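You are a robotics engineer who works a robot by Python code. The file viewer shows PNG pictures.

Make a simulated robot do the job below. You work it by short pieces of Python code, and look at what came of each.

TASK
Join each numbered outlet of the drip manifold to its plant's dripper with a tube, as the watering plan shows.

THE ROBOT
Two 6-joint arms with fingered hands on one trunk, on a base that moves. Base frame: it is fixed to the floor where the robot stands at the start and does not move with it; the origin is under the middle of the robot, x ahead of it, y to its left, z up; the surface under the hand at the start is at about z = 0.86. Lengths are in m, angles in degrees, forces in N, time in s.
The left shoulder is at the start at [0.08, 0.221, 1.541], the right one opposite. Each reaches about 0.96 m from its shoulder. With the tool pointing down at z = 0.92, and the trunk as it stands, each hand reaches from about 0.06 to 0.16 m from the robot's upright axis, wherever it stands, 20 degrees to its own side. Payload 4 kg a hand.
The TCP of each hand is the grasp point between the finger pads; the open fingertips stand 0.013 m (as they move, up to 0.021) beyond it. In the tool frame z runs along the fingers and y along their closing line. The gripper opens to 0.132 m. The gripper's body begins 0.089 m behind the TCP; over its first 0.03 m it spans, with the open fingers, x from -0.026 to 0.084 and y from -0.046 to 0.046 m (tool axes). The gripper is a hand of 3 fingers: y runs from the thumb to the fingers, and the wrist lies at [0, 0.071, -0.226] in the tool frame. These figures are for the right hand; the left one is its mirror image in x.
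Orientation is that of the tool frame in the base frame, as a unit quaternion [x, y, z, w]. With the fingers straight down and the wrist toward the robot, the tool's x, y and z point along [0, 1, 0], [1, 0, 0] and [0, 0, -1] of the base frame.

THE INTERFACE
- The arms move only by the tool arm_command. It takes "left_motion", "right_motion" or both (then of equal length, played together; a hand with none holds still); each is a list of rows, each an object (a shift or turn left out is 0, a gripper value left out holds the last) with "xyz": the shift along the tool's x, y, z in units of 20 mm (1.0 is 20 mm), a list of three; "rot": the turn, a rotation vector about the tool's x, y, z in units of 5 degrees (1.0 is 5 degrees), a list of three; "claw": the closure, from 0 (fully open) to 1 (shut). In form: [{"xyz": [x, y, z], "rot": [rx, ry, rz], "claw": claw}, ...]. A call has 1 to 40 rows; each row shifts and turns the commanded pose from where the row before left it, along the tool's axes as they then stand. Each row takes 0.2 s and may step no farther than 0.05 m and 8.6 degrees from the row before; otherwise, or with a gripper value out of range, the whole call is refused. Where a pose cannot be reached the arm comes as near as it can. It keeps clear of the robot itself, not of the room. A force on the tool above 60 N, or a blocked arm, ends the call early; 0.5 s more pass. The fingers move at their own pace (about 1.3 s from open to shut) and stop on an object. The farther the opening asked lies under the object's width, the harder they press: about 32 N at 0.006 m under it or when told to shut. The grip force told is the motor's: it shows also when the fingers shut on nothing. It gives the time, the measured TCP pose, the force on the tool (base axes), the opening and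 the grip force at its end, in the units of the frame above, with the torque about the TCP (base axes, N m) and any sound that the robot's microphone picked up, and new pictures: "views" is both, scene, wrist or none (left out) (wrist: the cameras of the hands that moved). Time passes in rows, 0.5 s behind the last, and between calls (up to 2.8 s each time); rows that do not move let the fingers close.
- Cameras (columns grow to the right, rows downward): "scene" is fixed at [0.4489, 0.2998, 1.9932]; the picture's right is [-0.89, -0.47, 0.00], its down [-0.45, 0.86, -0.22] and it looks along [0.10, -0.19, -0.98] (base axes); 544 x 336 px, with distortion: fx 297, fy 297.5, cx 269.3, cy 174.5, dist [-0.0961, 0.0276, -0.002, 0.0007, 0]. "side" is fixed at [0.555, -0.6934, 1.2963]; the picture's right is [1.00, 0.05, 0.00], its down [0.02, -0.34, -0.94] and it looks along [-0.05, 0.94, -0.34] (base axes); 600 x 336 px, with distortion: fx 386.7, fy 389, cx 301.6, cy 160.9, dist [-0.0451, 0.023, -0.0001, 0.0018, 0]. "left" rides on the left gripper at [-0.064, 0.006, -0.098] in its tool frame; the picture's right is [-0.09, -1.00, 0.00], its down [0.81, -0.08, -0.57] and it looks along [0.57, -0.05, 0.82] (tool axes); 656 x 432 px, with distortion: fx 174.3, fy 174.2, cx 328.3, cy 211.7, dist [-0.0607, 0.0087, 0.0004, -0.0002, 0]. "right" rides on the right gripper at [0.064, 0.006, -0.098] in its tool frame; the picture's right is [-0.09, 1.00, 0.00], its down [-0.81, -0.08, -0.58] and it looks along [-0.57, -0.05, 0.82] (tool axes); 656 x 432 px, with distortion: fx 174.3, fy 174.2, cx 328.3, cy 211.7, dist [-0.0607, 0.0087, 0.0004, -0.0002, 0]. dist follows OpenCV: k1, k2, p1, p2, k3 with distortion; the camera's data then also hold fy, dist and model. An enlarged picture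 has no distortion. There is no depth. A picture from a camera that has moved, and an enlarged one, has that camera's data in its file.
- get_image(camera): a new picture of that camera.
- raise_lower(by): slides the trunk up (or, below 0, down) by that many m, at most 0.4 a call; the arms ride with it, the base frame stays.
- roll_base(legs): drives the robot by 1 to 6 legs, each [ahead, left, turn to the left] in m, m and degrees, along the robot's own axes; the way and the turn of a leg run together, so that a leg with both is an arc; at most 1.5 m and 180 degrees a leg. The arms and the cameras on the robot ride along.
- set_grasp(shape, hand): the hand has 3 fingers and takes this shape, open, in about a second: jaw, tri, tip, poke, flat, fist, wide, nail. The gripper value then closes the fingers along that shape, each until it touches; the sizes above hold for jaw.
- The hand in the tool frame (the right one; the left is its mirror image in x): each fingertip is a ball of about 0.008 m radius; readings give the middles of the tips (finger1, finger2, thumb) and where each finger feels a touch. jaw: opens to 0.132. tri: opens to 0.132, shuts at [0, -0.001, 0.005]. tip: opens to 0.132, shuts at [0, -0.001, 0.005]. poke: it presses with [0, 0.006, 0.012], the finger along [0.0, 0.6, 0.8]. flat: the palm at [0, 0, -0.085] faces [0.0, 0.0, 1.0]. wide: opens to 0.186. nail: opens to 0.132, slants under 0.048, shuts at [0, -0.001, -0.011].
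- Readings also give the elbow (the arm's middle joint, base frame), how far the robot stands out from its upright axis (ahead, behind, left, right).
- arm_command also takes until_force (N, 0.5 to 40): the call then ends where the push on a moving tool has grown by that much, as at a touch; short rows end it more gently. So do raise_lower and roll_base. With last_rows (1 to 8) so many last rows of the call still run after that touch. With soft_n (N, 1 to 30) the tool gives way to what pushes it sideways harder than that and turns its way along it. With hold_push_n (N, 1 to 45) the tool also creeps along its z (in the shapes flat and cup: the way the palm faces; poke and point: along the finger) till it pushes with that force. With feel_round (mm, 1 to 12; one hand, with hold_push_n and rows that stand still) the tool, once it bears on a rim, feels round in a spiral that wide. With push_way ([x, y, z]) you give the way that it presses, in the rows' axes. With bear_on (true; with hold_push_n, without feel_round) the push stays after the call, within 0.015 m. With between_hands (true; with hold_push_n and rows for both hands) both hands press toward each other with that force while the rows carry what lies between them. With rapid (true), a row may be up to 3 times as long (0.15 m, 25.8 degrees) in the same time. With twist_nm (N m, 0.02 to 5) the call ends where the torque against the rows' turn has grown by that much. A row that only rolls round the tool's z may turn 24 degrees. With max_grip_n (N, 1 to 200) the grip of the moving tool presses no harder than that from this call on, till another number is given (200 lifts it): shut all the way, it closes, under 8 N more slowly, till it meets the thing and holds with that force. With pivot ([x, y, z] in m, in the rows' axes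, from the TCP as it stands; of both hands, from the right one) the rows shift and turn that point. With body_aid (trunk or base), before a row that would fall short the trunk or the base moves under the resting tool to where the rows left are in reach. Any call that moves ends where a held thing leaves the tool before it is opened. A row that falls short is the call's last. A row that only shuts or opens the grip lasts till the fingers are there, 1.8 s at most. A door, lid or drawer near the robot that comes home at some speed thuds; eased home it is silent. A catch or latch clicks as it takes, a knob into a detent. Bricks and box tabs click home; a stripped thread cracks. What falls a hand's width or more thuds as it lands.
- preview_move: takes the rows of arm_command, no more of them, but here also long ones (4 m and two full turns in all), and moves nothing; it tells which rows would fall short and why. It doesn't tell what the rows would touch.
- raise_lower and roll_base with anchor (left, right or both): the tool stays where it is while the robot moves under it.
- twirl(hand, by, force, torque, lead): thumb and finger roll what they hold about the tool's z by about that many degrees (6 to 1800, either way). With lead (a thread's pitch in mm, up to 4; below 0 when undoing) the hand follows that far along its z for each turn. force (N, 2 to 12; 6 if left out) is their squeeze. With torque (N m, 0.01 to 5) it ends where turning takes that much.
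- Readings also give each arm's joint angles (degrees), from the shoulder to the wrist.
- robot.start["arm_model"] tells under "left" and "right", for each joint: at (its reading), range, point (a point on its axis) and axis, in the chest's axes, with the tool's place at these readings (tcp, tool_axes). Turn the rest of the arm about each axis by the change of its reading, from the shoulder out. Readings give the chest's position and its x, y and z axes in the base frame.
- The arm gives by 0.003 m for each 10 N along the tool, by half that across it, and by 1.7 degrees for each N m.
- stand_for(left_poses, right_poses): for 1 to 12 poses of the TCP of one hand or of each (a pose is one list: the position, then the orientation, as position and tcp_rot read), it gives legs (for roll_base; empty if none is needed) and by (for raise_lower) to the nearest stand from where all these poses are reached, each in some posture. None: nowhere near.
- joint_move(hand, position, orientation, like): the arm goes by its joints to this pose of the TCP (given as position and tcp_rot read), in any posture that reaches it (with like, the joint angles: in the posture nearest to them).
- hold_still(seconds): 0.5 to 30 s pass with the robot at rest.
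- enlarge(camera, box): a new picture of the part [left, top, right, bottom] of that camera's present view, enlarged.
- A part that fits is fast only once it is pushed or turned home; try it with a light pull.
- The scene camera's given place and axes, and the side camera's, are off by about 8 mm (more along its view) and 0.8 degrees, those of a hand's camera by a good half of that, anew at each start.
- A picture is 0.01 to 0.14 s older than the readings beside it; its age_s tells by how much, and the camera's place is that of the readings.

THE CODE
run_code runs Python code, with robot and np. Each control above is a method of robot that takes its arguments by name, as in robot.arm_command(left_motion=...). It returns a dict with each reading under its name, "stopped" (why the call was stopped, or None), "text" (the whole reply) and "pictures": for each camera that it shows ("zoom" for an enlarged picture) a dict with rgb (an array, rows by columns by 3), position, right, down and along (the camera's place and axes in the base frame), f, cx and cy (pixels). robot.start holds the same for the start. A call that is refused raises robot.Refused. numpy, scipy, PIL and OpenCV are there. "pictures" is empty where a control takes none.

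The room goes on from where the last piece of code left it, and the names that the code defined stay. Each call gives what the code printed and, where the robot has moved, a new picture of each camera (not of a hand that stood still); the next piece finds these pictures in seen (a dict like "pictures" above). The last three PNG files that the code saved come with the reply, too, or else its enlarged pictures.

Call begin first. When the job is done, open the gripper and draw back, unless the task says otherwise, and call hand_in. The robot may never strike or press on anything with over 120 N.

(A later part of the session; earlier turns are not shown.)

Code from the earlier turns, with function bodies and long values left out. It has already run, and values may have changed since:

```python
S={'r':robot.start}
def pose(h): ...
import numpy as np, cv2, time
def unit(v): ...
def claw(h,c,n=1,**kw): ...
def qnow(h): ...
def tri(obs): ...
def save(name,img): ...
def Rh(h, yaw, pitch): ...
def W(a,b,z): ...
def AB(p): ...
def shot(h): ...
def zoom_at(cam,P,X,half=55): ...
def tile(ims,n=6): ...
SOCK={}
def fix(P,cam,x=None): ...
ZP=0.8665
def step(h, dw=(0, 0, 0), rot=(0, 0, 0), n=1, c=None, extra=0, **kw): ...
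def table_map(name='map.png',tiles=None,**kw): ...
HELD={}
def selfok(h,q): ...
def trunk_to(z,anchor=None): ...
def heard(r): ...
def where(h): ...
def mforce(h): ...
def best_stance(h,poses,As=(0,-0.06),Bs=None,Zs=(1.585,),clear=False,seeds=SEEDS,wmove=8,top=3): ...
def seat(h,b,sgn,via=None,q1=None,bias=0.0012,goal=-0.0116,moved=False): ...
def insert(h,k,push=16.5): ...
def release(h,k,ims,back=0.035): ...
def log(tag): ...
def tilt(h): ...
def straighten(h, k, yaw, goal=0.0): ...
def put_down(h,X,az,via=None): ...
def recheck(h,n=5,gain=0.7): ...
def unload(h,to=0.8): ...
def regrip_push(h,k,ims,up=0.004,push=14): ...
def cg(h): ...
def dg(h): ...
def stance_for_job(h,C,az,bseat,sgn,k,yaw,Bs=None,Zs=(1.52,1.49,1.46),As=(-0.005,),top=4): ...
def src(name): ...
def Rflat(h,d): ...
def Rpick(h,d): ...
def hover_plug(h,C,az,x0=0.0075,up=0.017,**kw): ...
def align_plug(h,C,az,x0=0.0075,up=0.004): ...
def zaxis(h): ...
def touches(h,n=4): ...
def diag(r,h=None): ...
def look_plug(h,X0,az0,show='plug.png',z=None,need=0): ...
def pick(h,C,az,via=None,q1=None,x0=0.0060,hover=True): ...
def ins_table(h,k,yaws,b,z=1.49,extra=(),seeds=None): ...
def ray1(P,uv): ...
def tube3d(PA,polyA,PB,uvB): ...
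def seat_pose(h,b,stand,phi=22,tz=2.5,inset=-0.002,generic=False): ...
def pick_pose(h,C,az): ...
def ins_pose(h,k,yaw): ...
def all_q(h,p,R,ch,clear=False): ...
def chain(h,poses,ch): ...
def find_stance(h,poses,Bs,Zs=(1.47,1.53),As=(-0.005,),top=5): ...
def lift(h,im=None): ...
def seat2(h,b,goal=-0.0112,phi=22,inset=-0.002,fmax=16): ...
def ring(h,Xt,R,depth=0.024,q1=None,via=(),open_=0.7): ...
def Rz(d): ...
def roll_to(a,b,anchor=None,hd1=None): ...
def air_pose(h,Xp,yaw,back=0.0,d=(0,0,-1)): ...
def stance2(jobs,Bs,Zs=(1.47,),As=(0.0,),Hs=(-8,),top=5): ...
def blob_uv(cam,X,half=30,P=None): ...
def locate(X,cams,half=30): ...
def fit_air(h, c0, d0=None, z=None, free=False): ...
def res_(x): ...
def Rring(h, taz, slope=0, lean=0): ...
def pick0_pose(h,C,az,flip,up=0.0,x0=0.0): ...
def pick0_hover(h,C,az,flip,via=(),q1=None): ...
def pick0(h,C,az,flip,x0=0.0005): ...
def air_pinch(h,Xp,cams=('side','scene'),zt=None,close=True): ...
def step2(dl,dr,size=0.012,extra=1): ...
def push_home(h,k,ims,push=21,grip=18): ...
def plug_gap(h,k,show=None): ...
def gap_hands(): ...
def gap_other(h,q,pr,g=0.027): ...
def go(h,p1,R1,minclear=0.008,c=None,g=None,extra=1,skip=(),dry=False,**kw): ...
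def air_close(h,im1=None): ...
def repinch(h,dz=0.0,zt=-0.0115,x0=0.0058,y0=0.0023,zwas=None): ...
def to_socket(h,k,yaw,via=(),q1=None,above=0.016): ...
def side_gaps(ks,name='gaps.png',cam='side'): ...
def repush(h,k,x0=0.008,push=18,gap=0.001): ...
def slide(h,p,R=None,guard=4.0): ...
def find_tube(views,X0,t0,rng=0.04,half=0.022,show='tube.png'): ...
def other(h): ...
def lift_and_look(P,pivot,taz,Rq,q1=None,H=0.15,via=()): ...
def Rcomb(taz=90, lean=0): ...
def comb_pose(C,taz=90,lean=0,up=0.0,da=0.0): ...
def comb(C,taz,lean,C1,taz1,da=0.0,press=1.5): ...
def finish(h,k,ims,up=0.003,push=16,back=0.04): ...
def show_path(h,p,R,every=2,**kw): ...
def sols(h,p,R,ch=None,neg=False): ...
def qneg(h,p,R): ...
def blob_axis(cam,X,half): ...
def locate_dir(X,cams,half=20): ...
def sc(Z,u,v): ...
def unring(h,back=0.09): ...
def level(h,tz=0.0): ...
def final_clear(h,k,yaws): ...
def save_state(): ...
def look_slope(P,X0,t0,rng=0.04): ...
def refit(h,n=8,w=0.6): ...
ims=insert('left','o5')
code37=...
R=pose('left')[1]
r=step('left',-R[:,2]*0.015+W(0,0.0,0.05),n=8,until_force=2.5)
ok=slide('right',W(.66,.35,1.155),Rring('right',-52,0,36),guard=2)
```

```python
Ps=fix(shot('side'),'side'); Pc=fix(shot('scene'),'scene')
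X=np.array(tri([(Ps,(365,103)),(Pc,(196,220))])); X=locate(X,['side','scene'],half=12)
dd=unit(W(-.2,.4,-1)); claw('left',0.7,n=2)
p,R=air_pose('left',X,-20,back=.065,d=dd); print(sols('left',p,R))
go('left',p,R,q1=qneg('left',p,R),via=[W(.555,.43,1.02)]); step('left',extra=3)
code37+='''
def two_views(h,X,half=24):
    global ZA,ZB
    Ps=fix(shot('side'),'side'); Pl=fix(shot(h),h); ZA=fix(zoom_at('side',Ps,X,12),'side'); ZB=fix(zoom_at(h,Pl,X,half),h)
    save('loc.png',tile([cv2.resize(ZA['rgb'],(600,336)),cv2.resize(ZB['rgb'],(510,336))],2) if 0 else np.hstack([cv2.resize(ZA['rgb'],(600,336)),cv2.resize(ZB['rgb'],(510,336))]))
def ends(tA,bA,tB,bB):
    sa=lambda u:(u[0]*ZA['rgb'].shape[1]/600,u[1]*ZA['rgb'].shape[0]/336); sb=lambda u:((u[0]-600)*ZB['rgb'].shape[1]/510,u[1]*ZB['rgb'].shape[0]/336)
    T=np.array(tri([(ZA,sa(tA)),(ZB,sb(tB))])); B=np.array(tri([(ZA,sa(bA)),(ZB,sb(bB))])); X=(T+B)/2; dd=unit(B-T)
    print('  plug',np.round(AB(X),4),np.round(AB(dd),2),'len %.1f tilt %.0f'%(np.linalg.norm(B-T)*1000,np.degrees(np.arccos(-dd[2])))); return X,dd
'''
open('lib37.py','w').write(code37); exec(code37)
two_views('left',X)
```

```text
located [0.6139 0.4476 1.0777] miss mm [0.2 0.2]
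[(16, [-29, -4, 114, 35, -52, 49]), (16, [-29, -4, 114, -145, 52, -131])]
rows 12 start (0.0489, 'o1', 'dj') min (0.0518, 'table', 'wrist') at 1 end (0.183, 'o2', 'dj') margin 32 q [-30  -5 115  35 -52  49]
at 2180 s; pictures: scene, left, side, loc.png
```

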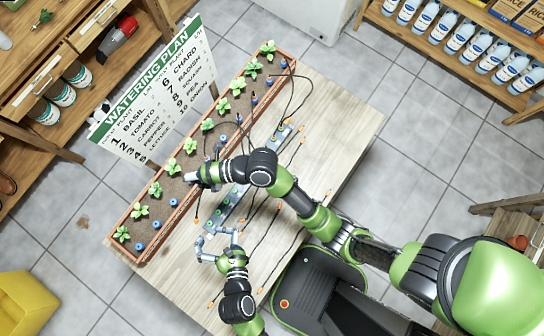

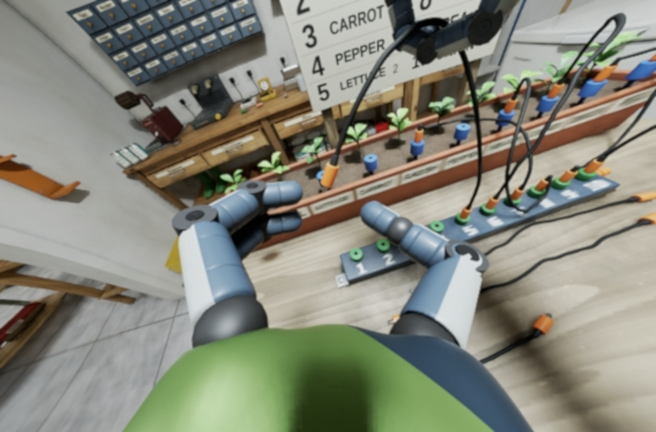

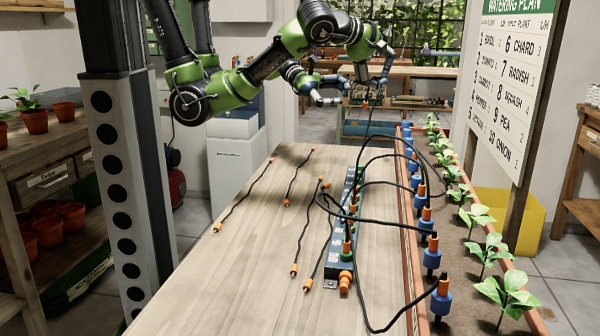

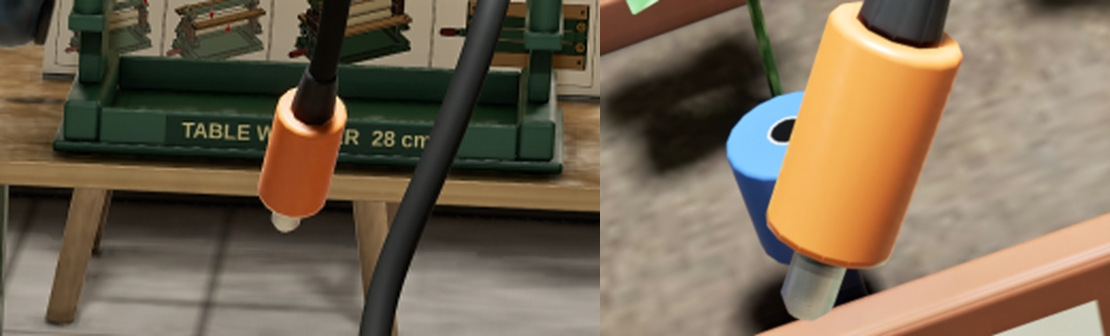

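```python
X,dd=ends((312,113),(291,193),(896,35),(829,238))
for yaw in (-16,-24,-32):
    p,R=air_pose('left',X,yaw,back=.045,d=dd); print(yaw,np.round(AB(p),3),np.round(AB(R[:,2]),2),sols('left',p,R),sols('left',*air_pose('left',X,yaw,d=dd)))
```

```text
plug [0.6138 0.446  1.0808] [-0.15  0.56 -0.81] len 21.6 tilt 36
-16 [0.582 0.443 1.092] [ 0.97 -0.07 -0.23] [(21, [-34, 0, 111, 18, -54, 52]), (2, [-34, 0, 111, -162, 54, -128])] [(23, [-32, 5, 102, 21, -52, 49]), (5, [-32, 5, 102, -159, 52, -131])]
-24 [0.583 0.447 1.094] [ 0.94 -0.18 -0.3 ] [(23, [-29, 1, 112, 29, -64, 45]), (13, [-29, 1, 112, -151, 64, -135])] [(27, [-28, 7, 103, 31, -61, 42]), (15, [-28, 7, 103, -149, 61, -138])]
-32 [0.584 0.451 1.097] [ 0.88 -0.29 -0.37] [(26, [-24, 4, 111, 38, -74, 40]), (22, [-24, 4, 111, -142, 74, -140])] [(31, [-24, 9, 102, 39, -70, 37]), (23, [-24, 9, 102, -141, 70, -143])]
at 2180 s; pictures: none, as the robot has not moved
```

```python
go('left',*air_pose('left',X,-18,back=.045,d=dd),step=.008,astep=3)
step('left',extra=3)
c,d=air_pinch('left',X,cams=None); refit('left')
```

```text
rows 5 start (0.1852, 'o2', 'dj') min (0.1632, 'o2', 'dj') at 5 end (0.1632, 'o2', 'dj') margin 32 q [-33  -1 112  20 -56  51]
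  air: c [ 3.5  2.9 33. ] tilt y,z [0.2 1.4] [29, 40, 21] rms 0.28
  air: c [ 3.2  2.9 32.7] tilt y,z [0.2 1.8] [29, 40, 21] rms 0.29
  air: c [  5.6   2.3 -11.5] tilt y,z [0.4 1.3] [27, 31, 21] rms 0.43
  air: c [  5.6   2.2 -11.4] tilt y,z [0.3 1.3] [28, 31, 21] rms 0.46
  size says dz [-0.4  0.1]
  air: c [  5.4   1.3 -11.5] tilt y,z [-0.1  1.9] [29, 31, 21] rms 0.52
  light [[-11.0, 4.8, -10.9], [10.9, 5.9, -11.2], [1.1, -5.9, -11.3]]
  touches [[-10.9, 4.9, -10.8], [11.4, 5.9, -11.0], [1.3, -6.1, -12.1]] axis z -11.3 gap 0.0065
  air: c [  7.   -0.1 -11.3] tilt y,z [-5.   1.2] [29, 13, 20] rms 0.51
  air: c [  7.1  -0.1 -11.2] tilt y,z [-5.  1.] [29, 13, 20] rms 0.52
  air: c [  6.7  -0.1 -11.7] tilt y,z [-4.9  1.5] [29, 13, 19] rms 0.54
  refit z -11.8 [-11.0, -11.2, -12.4] gap 0.0066
at 2205 s; pictures: scene, left, side, air.png
```

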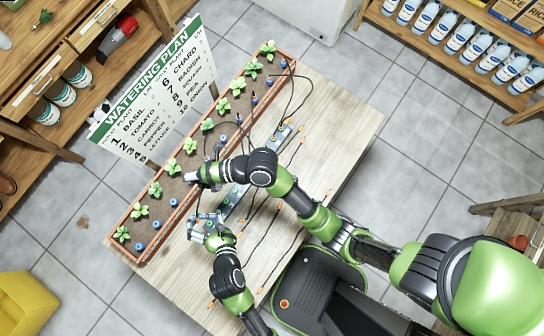

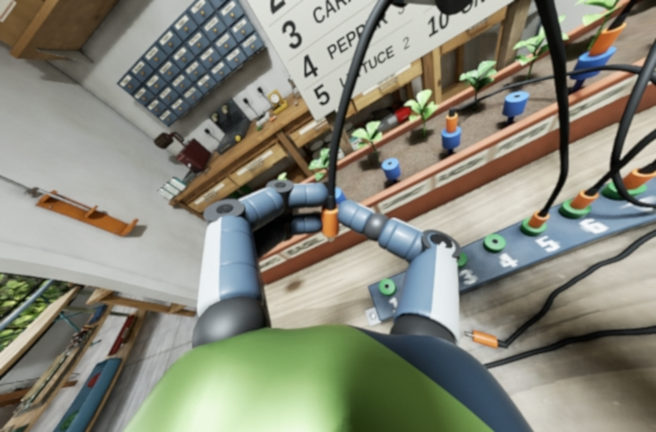

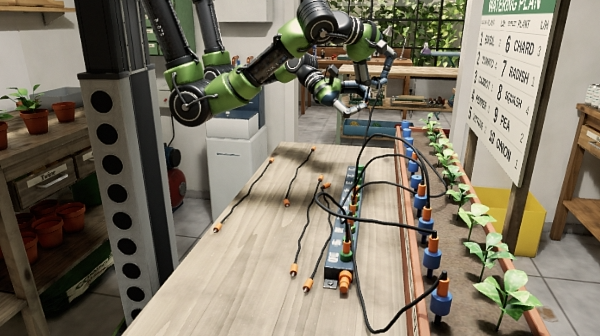

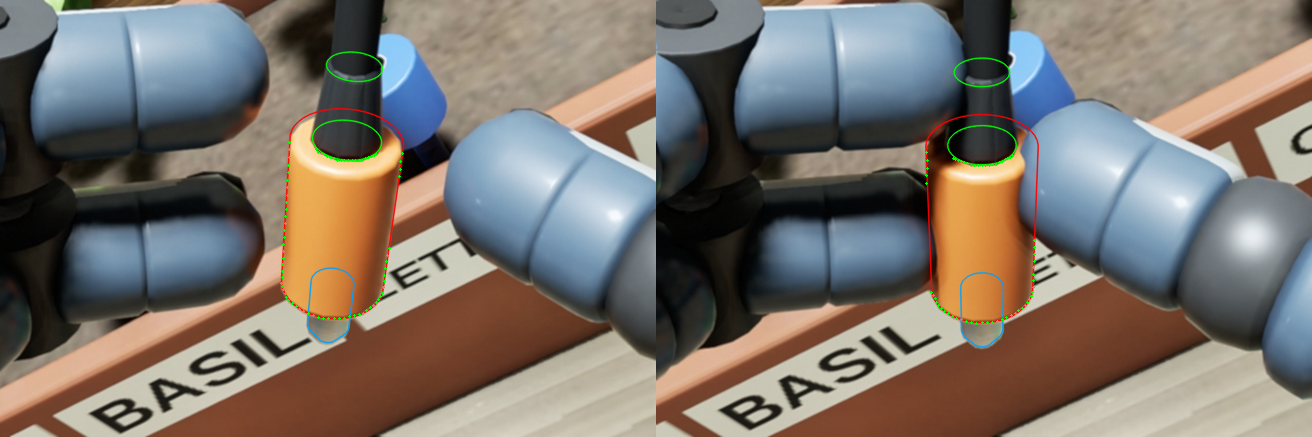

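```python
ok=slide('right',W(.66,.35,1.148),Rring('right',-54,0,15),guard=2)
unring('right'); diag(S['r'],'left')
claw('right',0.7,n=3)
go('right',W(.60,.15,1.25),Rh('right',-15,42))
```

```text
slide None [-0.3  0.1 -0.5] [0.66  0.349 1.148] []
  unring None [0.6, 0.3, 0.4]
  unring None [0.0, 0.1, -0.4]
   F [0.2 0.4 0.3] grip 11.7 gap 0.0066 tips [[-12.0, 10.6, -10.8], [11.7, 11.8, -10.6], [0.1, -11.2, -12.8]] [[-11.2, 5.7, -11.1], [10.3, 5.4, -11.1], [0.4, -5.8, -12.5]]
rows 12 start (0.2114, 'table', 'elbow') min (0.185, 'table', 'elbow') at 12 end (0.185, 'table', 'elbow') margin 9 q [  32   16  134   54 -106   92]
at 2224 s; pictures: scene, right, side
```

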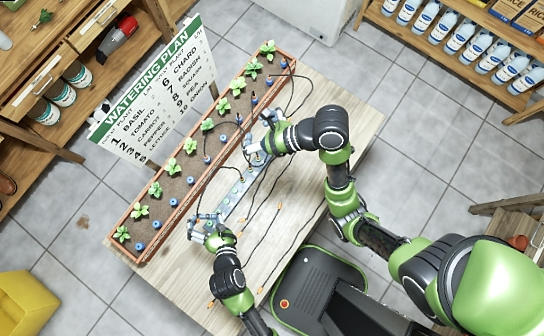

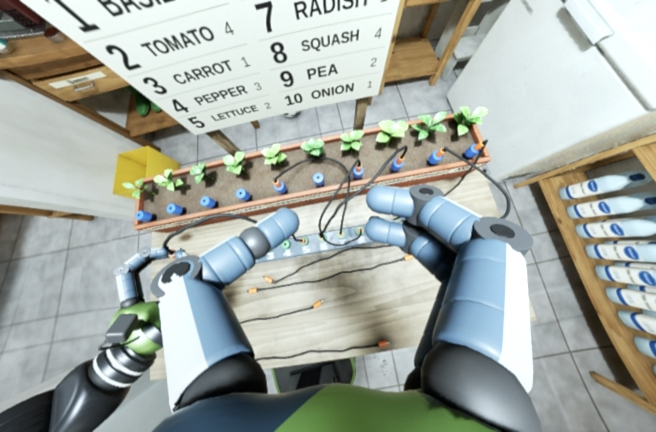

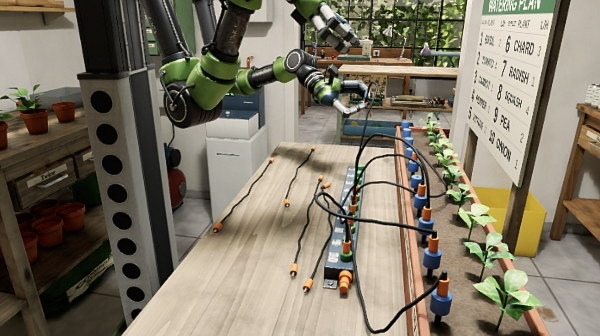

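```python
final_clear('left','d3',(-14,-20))
to_socket('left','d3',-16,via=[W(.70,.45,1.06)])
refit('left')
ims=insert('left','d3')
```

```text
-14 [(25, [-23, 24, 50, 107, -32, -25]), (17, [-23, 24, 50, -73, 32, 155])] [(-0.0026, 'd3', 'tip'), (0.0216, 'planter', 'mj'), (0.0237, 'd2', 'mj'), (0.0311, 'plants', 'dj')]
-20 [(23, [-21, 26, 48, 103, -40, -23]), (15, [-21, 26, 48, -77, 40, 157])] [(-0.0026, 'd3', 'tip'), (0.0182, 'd2', 'mj'), (0.0216, 'planter', 'mj'), (0.0274, 'plants', 'dj')]
rows 14 start (0.1361, 'd3', 'tip') min (0.023, 'd3', 'tip') at 14 end (0.023, 'd3', 'tip') margin 46 q [-23  22  59  97 -34 -14]
  air: c [  6.8  -0.  -11.7] tilt y,z [-4.7  1.3] [28, 15, 21] rms 0.47
  air: c [  6.6  -0.  -11.8] tilt y,z [-4.7  1.7] [28, 15, 21] rms 0.49
  refit z -12.0 [-12.0, -11.2, -11.9] gap 0.0065
  hole-tip (a,b,z) mm [  0.15   1.45 -14.74] hole-known [1.03 0.54] rad 3.95 rms 0.02 ok lean [0.  0.5]
  hole-tip (a,b,z) mm [10.62 -1.66 -8.37] hole-known [10.81 -1.06] rad 3.05 rms 0.14 ok lean [0.2 0.1]
  hole-tip (a,b,z) mm [-8.15  0.9  -3.71] hole-known [-0.14  0.64] rad 3.94 rms 0.02 ok lean [0.2 0.1]
  first touch: depth 2.0 mm [-0.8, -0.8, 1.2] [0.01, 0.04, 0.04] []
at 2236 s; pictures: scene, left, side, ins.png
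```

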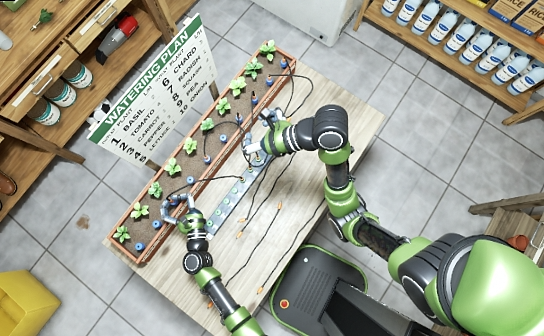

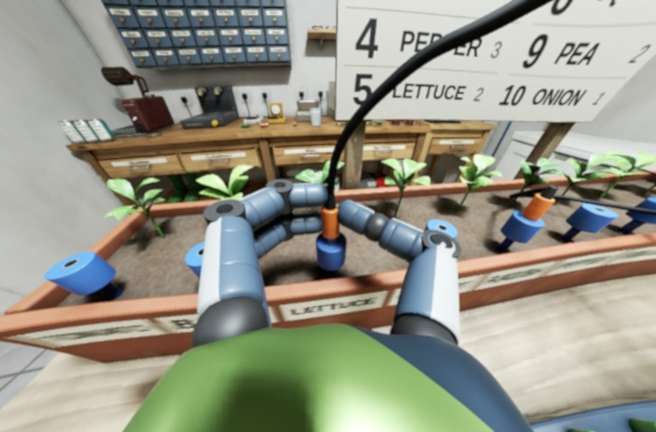

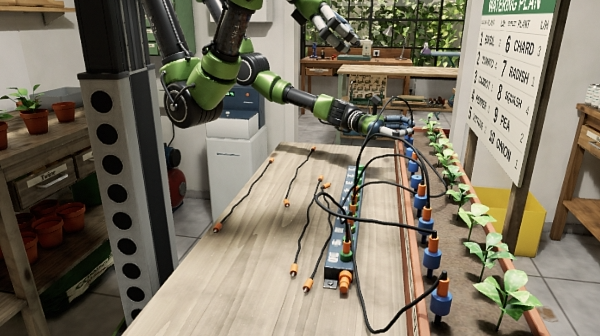

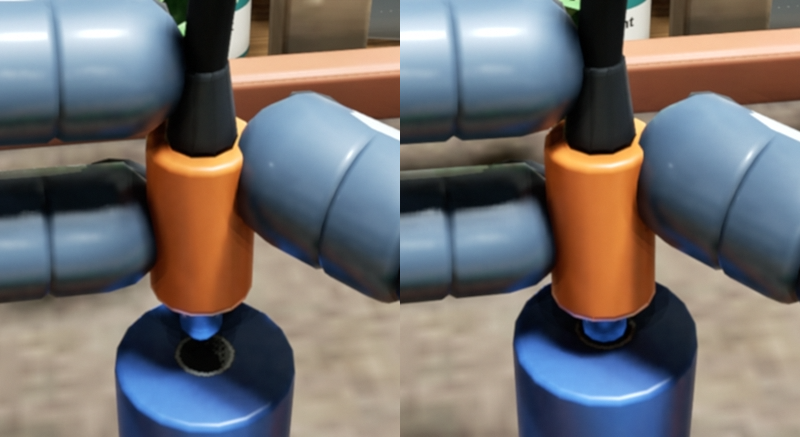

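```python
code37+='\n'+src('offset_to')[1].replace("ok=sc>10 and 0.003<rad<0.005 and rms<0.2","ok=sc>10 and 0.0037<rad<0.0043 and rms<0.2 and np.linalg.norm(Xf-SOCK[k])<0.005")
open('lib37.py','w').write(code37); exec(code37)
ok=push_home('left','d3',ims); print(ok)
if ok: finish('left','d3',ims)
```

```text
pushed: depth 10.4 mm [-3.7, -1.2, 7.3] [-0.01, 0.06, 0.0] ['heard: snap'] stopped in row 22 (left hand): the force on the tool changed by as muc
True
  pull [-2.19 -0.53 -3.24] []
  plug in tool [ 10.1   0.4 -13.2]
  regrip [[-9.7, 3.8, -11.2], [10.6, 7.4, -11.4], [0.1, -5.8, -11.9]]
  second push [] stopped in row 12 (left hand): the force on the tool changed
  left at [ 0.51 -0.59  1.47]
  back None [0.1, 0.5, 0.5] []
at 2260 s; pictures: scene, left, side, ins.png
```

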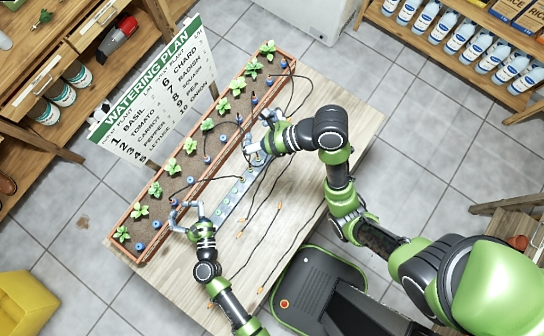

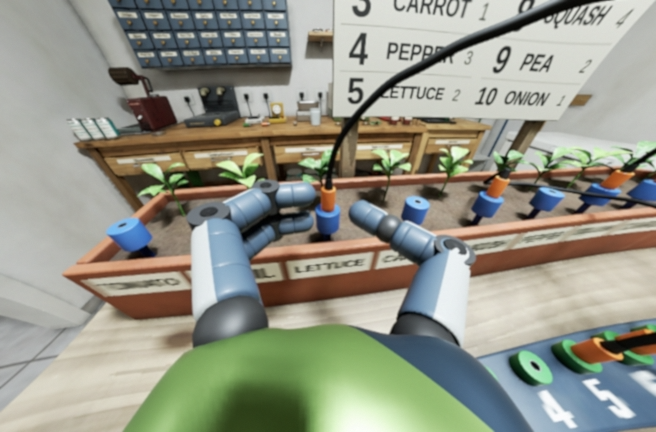

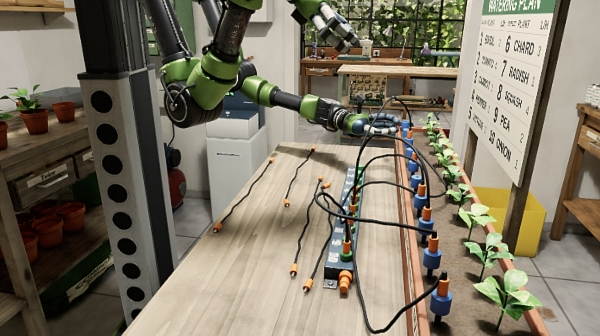

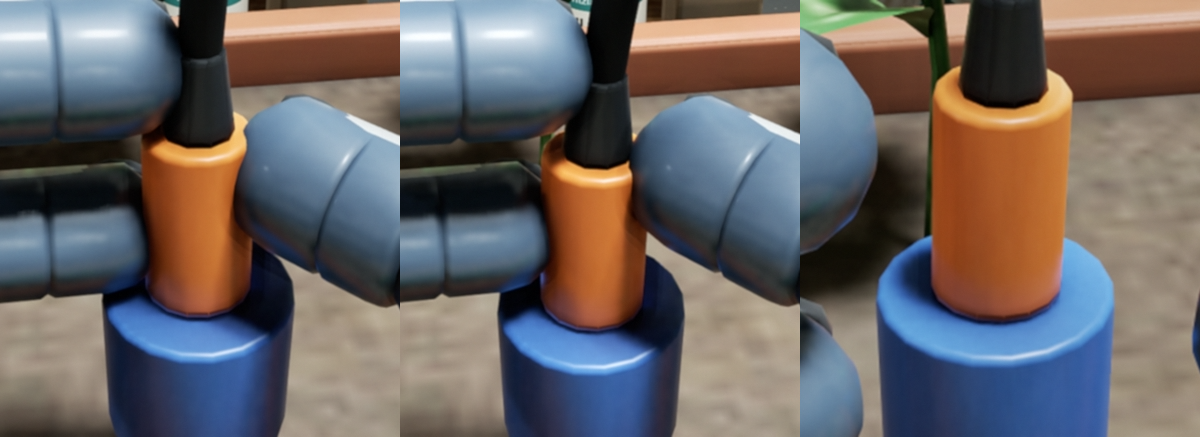

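```python
save_state()
R=pose('left')[1]; r=step('left',-R[:,2]*0.10+W(0,0.02,0.01),n=12,until_force=2.5); print(r['stopped'])
go('left',W(.55,.62,1.10),Rh('left',0,45))
C=W(.501,.412,ZP); az=np.radians(90-7.95)
for b in (.25,.3,.35,.4):
  for z in (1.46,1.52):
    ch=(W(0,b,z),Rz(0)); Rq=Rring('right',-62,38,20)
    print(b,z,'F',sols('left',*pick0_pose('left',C,az,False,0.0),ch,1),' T',sols('left',*pick0_pose('left',C,az,True,0.0),ch,1),sols('left',*pick0_pose('left',C+W(0,.06,0),az,True,0.15),ch,1),'R',sols('right',W(.5,.37,.93),Rq,ch,1),sols('right',W(.5,.37,.93)-Rq[:,2]*.07,Rq,ch,1))
img,g,Zs=table_map()
```

```text
None
rows 12 start (0.1091, 'planter', 'dj') min (0.1162, 'planter', 'dj') at 1 end (0.21, 'planter', 'tip') margin 22 q [-10  -1 125  34 -77  90]
0.25 1.46 F []  T [] [] R [] []
0.25 1.52 F [(0, [-15, 28, 47, 5, -115, 8])]  T [] [] R [(1, [-18, -3, 88, 46, -28, 171])] []
0.3 1.46 F []  T [] [] R [] []
0.3 1.52 F [(2, [-20, 30, 43, 9, -113, 13])]  T [] [] R [(11, [-11, -5, 91, 53, -33, 161])] [(7, [-3, -9, 102, 51, -45, 165])]
0.35 1.46 F []  T [(19, [-31, 6, 89, -17, -59, -153])] [] R [(6, [-3, -8, 104, 50, -46, 166])] [(5, [6, -9, 113, 50, -58, 167])]
0.35 1.52 F [(6, [-25, 34, 36, 12, -109, 17])]  T [(24, [-31, 7, 78, -20, -49, -148])] [] R [(13, [-3, -7, 93, 59, -40, 154])] [(10, [6, -9, 103, 56, -52, 158])]
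0.4 1.46 F []  T [(18, [-37, 9, 85, -21, -60, -146])] [] R [(11, [6, -9, 104, 56, -53, 159])] [(10, [15, -9, 113, 55, -65, 162])]
0.4 1.52 F [(5, [-30, 42, 22, 15, -101, 20])]  T [(18, [-37, 11, 73, -24, -50, -141])] [] R [(12, [6, -8, 93, 63, -48, 148])] [(11, [15, -9, 103, 60, -59, 152])]
at 2268 s; pictures: scene, left, side, map.png
```

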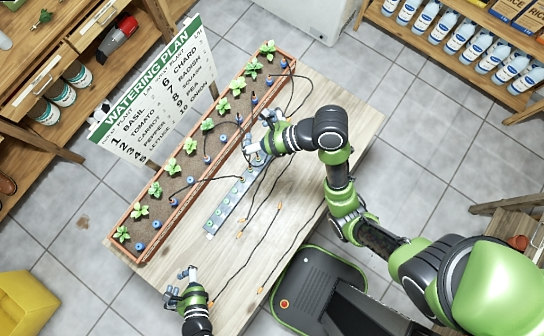

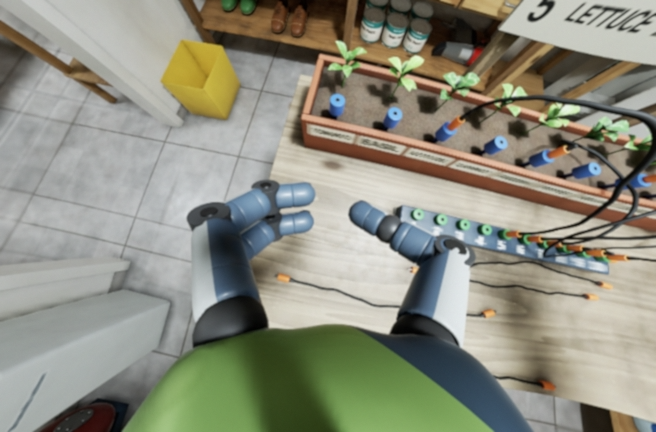

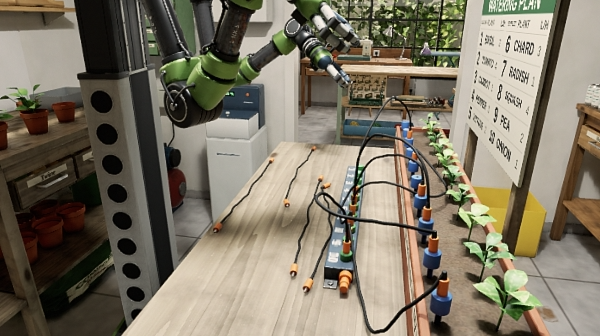

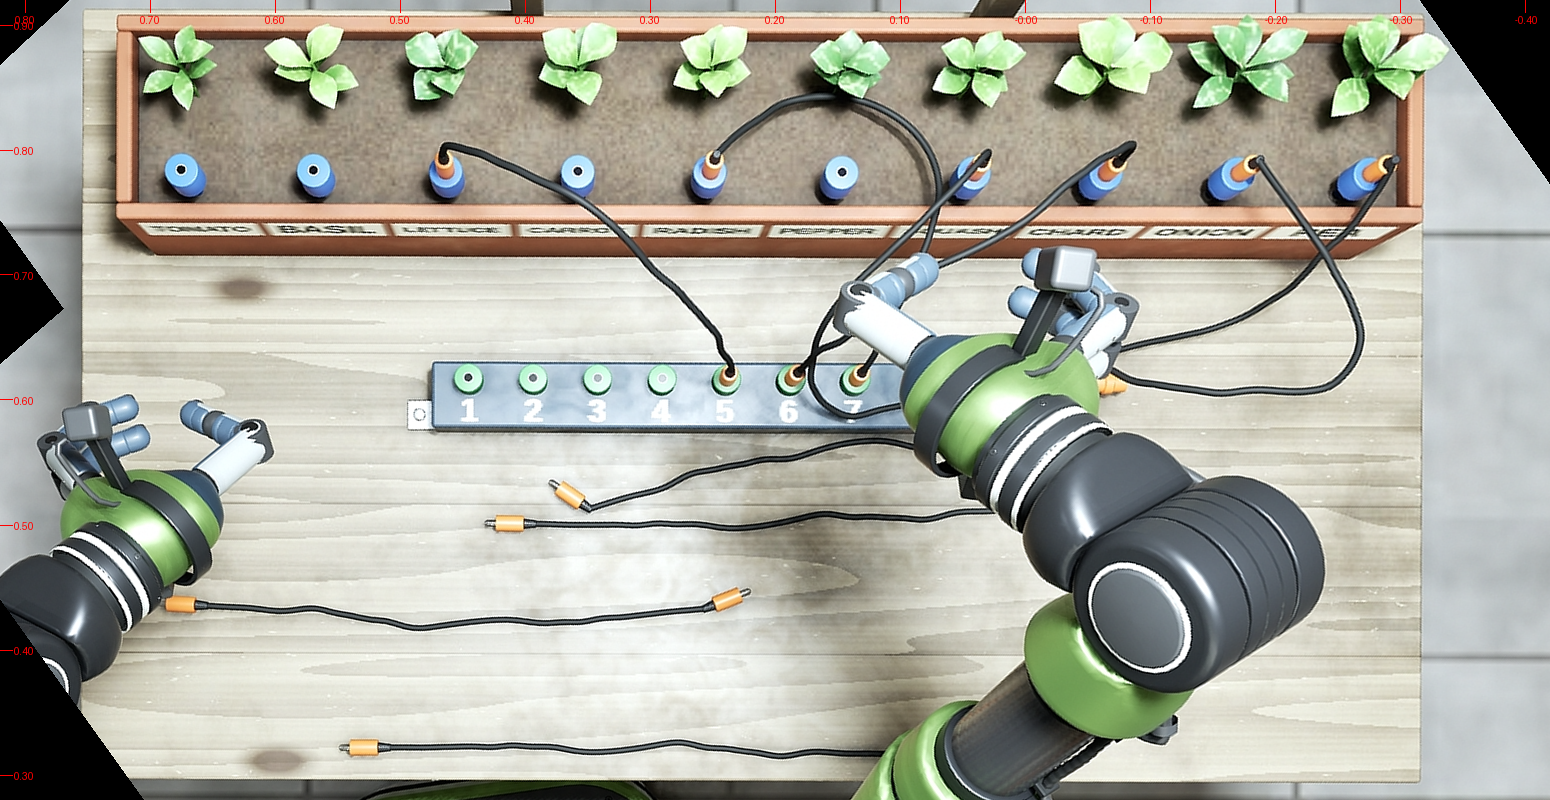

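```python
roll_to(-0.04,.37,hd1=0); trunk_to(1.52)
p,R=pick0_pose('left',C,az,True,0.02); print(sols('left',p,R),sols('left',*pick0_pose('left',C,az,True,0.15)),sols('left',*pick0_pose('left',C,az+.2,True,0.15)))
ph,Rhi=pick0_pose('left',C+W(0,0.02,0),az+.2,True,0.12)
go('left',ph,Rhi,q1=qneg('left',ph,Rhi),via=[W(.50,.50,1.06)],astep=7.5,N=90)
C,az,q=pick0_hover('left',C,az,True)
C2,az2,q2,_=look_plug('left',C,az+np.pi,show='b.png'); print(np.round(AB(C2),4),np.degrees(az2)+7.95,q2)
```

```text
base [-0.037  0.367] 0.0 None
[(3, [-32, 13, 74, 161, 51, 31]), (23, [-32, 13, 74, -19, -51, -149])] [] [(7, [-33, 15, 93, 157, 75, 36]), (22, [-33, 15, 93, -23, -75, -144])]
rows 45 start (0.2566, 'pd3', 'tip') min (0.1005, 'o1', 'dj') at 45 end (0.1005, 'o1', 'dj') margin 21 q [ -31   12   92  -23  -71 -144]
rows 5 start (0.1013, 'o1', 'dj') min (0.0198, 'table', 'tip') at 5 end (0.0198, 'table', 'tip') margin 23 q [ -32   12   75  -20  -51 -149]
  plug [0.5021 0.4137 0.8665] az 81.0 q 54
[0.5021 0.4138 0.8665] 269.0899820155764 66
at 2284 s; pictures: scene, right, left, side, plug.png, b.png
```

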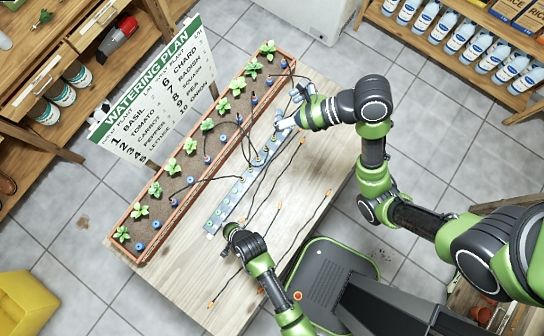

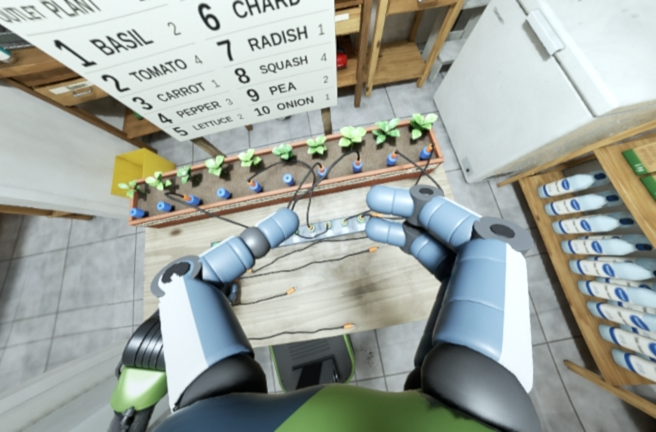

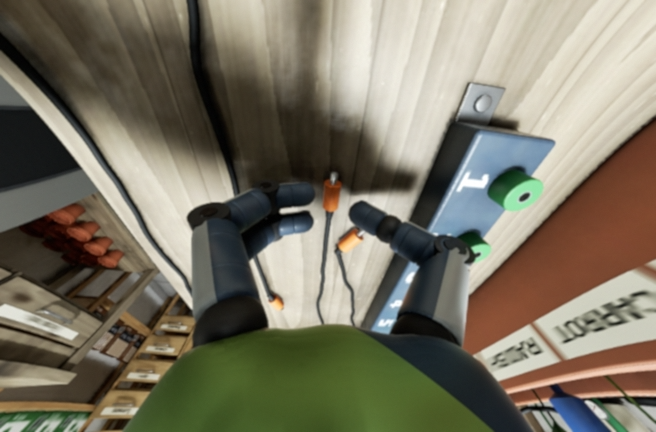

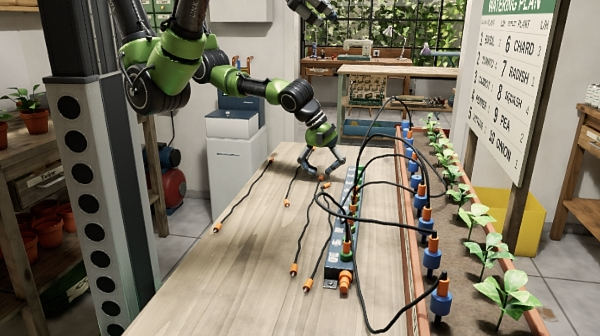

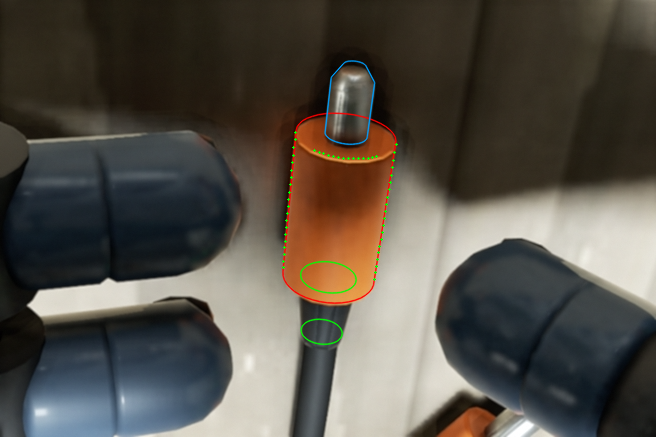

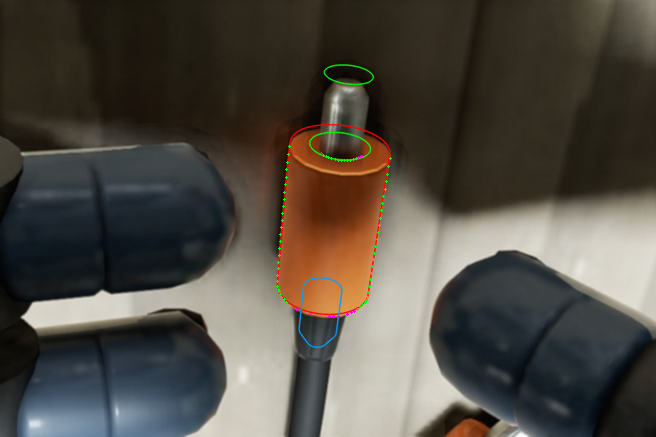

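```python
C,az=pick0('left',C,az,True,x0=-0.001)
step('left',W(-0.003,0.01,0.03),n=5); diag(S['r'],'left')
go('left',W(.485,.47,1.01),Rz(14)@pose('left')[1],step=.012); step('left',extra=3); diag(S['r'],'left')
Xt,t,ts=look_slope('left',W(.50,.36,.94),W(0.1,-.68,0)-[0,0,.73])
```

```text
plug [0.5022 0.4137 0.8665] az 81.0 q 55 corr [  0.5   1.2 -14.7] [ 0.1  0.4 -1. ]
  plug [0.5013 0.4137 0.8665] az 80.9 q 53 corr [-0.3  1.9 -0.3] [ 0.2 -0.3 -0.1]
  touches [[-10.6, 5.2, -8.5], [10.7, 4.8, -9.7], [1.0, -5.0, -10.2]] gap 0.0072
   F [ 0.4 -0.1  0.3] grip 9.4 gap 0.0072 tips [[-11.8, 9.7, -11.8], [12.1, 11.1, -11.5], [0.2, -11.1, -12.7]] [[-10.8, 5.1, -7.4], [11.4, 5.4, -9.8], [1.1, -4.9, -10.4]]
rows 12 start (0.0328, 'table', 'tip') min (0.0426, 'table', 'tip') at 1 end (0.1418, 'manifold', 'dj') margin 20 q [ -28    9  102  -21  -76 -148]
   F [ 0.1 -0.1 -0.3] grip 10.2 gap 0.0067 tips [[-11.8, 9.7, -11.8], [12.1, 11.1, -11.5], [0.2, -11.1, -12.7]] [[-11.8, 5.1, -8.6], [9.6, 5.5, -8.6], [0.5, -5.4, -9.7]]
  tube at [0.521 0.339 0.962] dir [ 0.11 -0.75 -0.66] scores [0.54 1.   0.47] off mm [ 21. -21.  22.]
at 2299 s; pictures: scene, left, side, plug.png, pinch.png, tube.png
```

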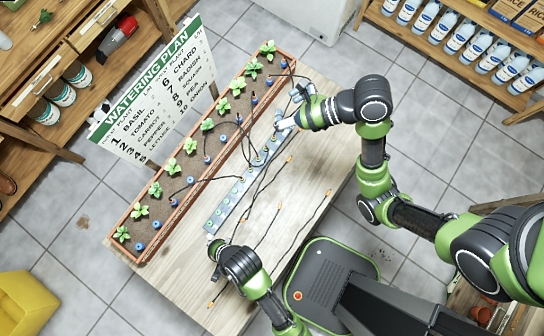

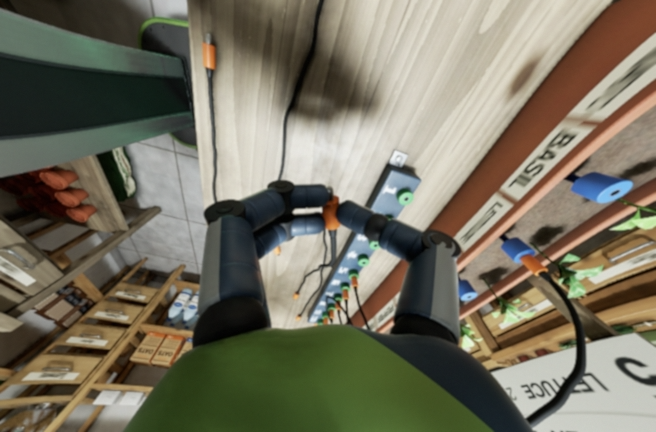

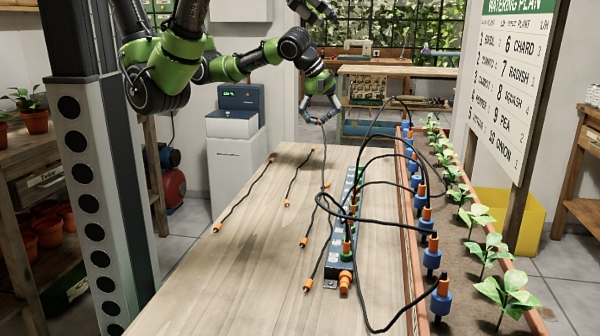

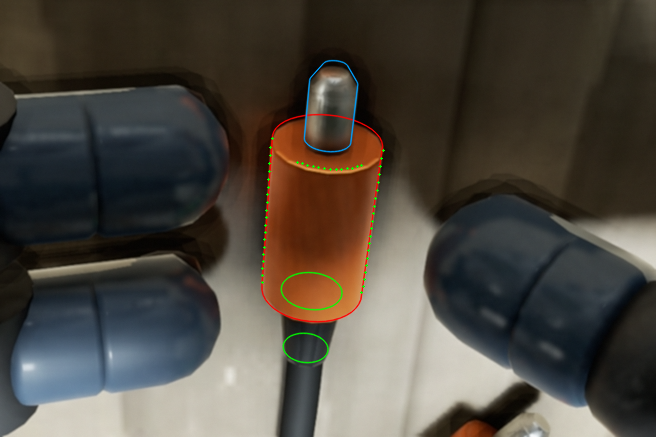

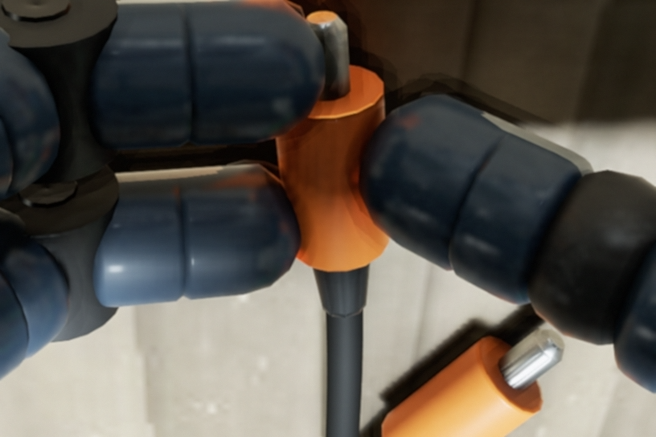

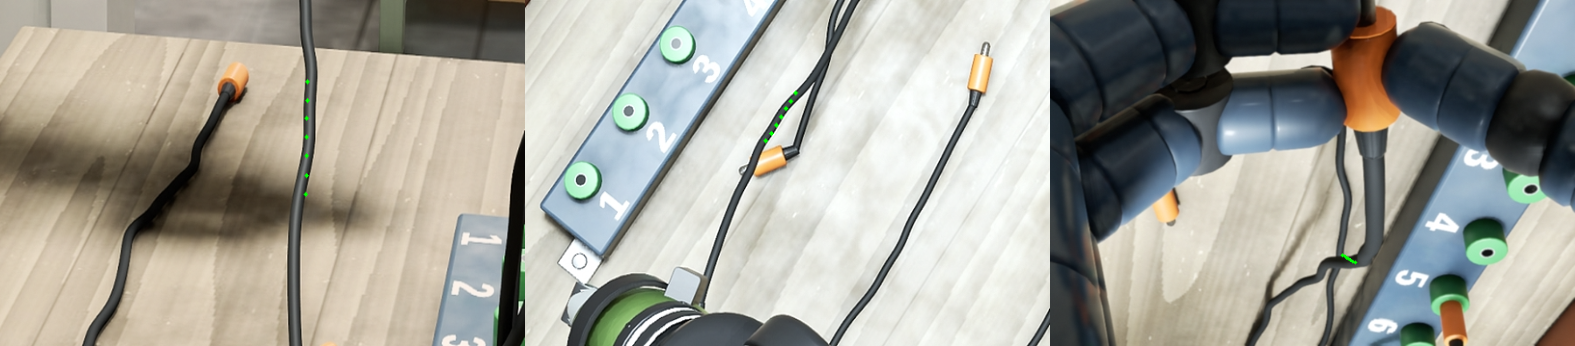

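```python
Rq=Rring('right',-68,38,15); claw('right',0.7,n=2,max_grip_n=5)
p=Xt-Rq[:,2]*0.05; print(sols('right',p,Rq),sols('right',Xt+Rq[:,2]*0.03,Rq))
go('right',p,Rq,q1=qneg('right',p,Rq),via=[W(.52,.20,1.2),W(.50,.27,1.08)])
go('right',Xt+Rq[:,2]*0.030,Rq,minclear=0.003,step=0.012)
claw('right',1.0,n=5,max_grip_n=5); diag(S['r'],'right')
go('right',W(.515,.315,1.02),Rring('right',-62,20,22),step=.012)
diag(S['r'],'left')
```

```text
[(7, [10, 0, 99, 51, -58, 165]), (21, [10, 0, 99, -129, 58, -15])] [(11, [2, 1, 88, 53, -46, 161]), (22, [2, 1, 88, -127, 46, -19])]
rows 20 start (0.2387, 'table', 'elbow') min (0.0922, 'po6', 'cam') at 20 end (0.0922, 'po6', 'cam') margin 8 q [ 10  -1 100  51 -58 164]
rows 7 start (0.0901, 'po6', 'cam') min (0.0537, 'po5', 'cam') at 7 end (0.0537, 'po5', 'cam') margin 8 q [  3   0  89  52 -46 161]
   F [0.  0.1 0.1] grip 5.3 gap 0.0001 tips [[11.4, 4.8, -11.3], [-11.6, 4.8, -12.1], [0.0, -4.1, -12.9]] [None, [-12.6, 5.1, -15.5], [0.4, -1.4, -17.2]]
rows 9 start (0.0549, 'po5', 'cam') min (0.0613, 'po5', 'cam') at 1 end (0.1251, 'po5', 'tip') margin 11 q [  3  -6 111  39 -53 160]
   F [-0.  -0.1  0. ] grip 10.2 gap 0.0063 tips [[-11.5, 11.5, -10.9], [12.1, 11.1, -11.5], [0.2, -11.1, -12.7]] [[-11.0, 5.7, -7.1], [9.9, 5.1, -9.9], [0.9, -5.1, -9.9]]
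at 2312 s; pictures: scene, right, side
```

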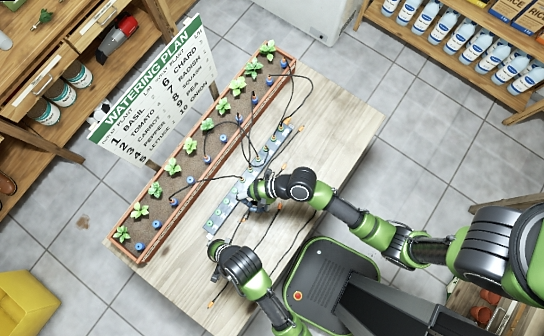

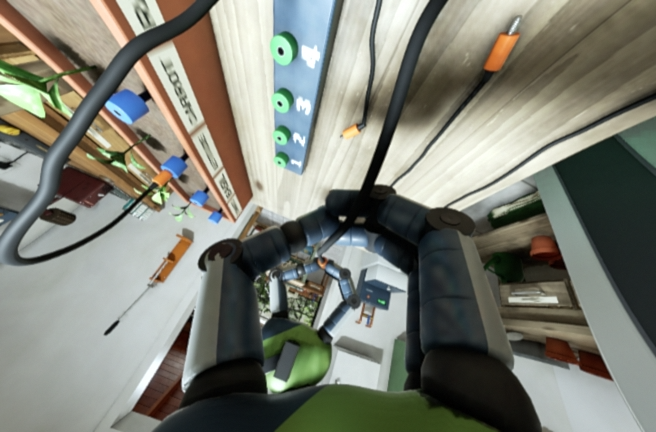

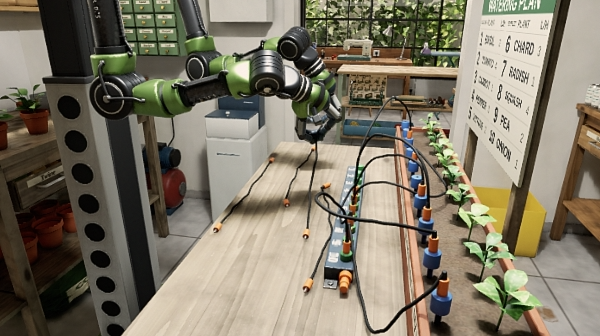

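```python
claw('left',0.7,n=4)
step('left',[0,0,0.03],n=3); step('left',W(-0.005,0.07,0.04),[0,0,10],n=4)
go('right',W(.52,.27,1.14),Rring('right',-56,5,32),step=.012)
go('right',W(.54,.28,1.27),Rring('right',-48,0,38),step=.012)
p,R=W(.54,.68,1.15),Rh('left',5,50)
go('left',p,R,q1=qneg('left',p,R),astep=7.5,N=90)
rel=W(.015,-.088,-.215); Xp=W(.715,.185,1.125)
for yaw in (-24,-32):
  for rt,ln in ((-42,38),(-32,36)):
    print('yaw',yaw,'ring',rt,ln); Rr=Rring('right',rt,0,ln)
    o=stance2([('left',[air_pose('left',Xp,yaw,back=.06),ins_pose('left','d6',yaw)]),('right',[(Xp-rel,Rr),(SOCK['d6']+[0,0,.02]-rel,Rr)])],Bs=[.1,.15,.2,.25,.3],Zs=[1.46,1.5],Hs=(0,),top=2)
```

```text
rows 12 start (0.1248, 'po5', 'tip') min (0.1292, 'po5', 'tip') at 1 end (0.2064, 'po5', 'dj') margin 13 q [  9  -6 129  40 -61 151]
rows 12 start (0.2062, 'po5', 'dj') min (0.2144, 'po5', 'dj') at 1 end (0.2355, 'table', 'elbow') margin 11 q [ 10   8 136  45 -76 155]
rows 45 start (0.2161, 'manifold', 'tip') min (0.1987, 'table', 'mj') at 23 end (0.2435, 'd1', 'tip') margin 24 q [ 10   8 118  43 -89  85]
yaw -24 ring -42 38
  v 17 s 19 | a 0.000 b 0.25 z 1.46 hd 0 [[[-28, 11, 90, 75, -38, 19], [-28, 31, 42, 105, -38, -25]], [[-3, 40, 110, -143, 78, -18], [-1, 30, 103, -137, 66, -31]]]
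  v 15 s 16 | a 0.000 b 0.20 z 1.46 hd 0 [[[-21, 9, 93, 77, -44, 18], [-23, 27, 48, 100, -42, -20]], [[-9, 41, 108, -148, 75, -16], [-6, 31, 101, -142, 62, -28]]]
yaw -24 ring -32 36
  v 19 s 23 | a 0.000 b 0.15 z 1.46 hd 0 [[[-15, 8, 95, 80, -50, 16], [-17, 25, 52, 96, -47, -17]], [[-11, 45, 99, -141, 76, -22], [-9, 36, 93, -135, 66, -34]]]
  v 19 s 23 | a 0.000 b 0.20 z 1.46 hd 0 [[[-21, 9, 93, 77, -44, 18], [-23, 27, 48, 100, -42, -20]], [[-6, 44, 102, -137, 79, -23], [-4, 35, 96, -131, 69, -36]]]
yaw -32 ring -42 38
  v 15 s 16 | a 0.000 b 0.20 z 1.46 hd 0 [[[-17, 11, 90, 82, -56, 14], [-19, 30, 42, 97, -53, -21]], [[-9, 41, 108, -148, 75, -16], [-6, 31, 101, -142, 62, -28]]]
  v 13 s 15 | a 0.000 b 0.25 z 1.46 hd 0 [[[-23, 13, 88, 81, -50, 14], [-25, 34, 36, 102, -48, -25]], [[-3, 40, 110, -143, 78, -18], [-1, 30, 103, -137, 66, -31]]]
yaw -32 ring -32 36
  v 19 s 22 | a 0.000 b 0.15 z 1.46 hd 0 [[[-10, 11, 91, 84, -62, 13], [-14, 28, 46, 95, -58, -18]], [[-11, 45, 99, -141, 76, -22], [-9, 36, 93, -135, 66, -34]]]
  v 18 s 19 | a 0.000 b 0.10 z 1.46 hd 0 [[[-4, 11, 91, 85, -68, 12], [-9, 28, 47, 93, -63, -17]], [[-16, 47, 95, -145, 72, -21], [-14, 38, 89, -139, 61, -32]]]
at 2333 s; pictures: scene, right, left, side
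```

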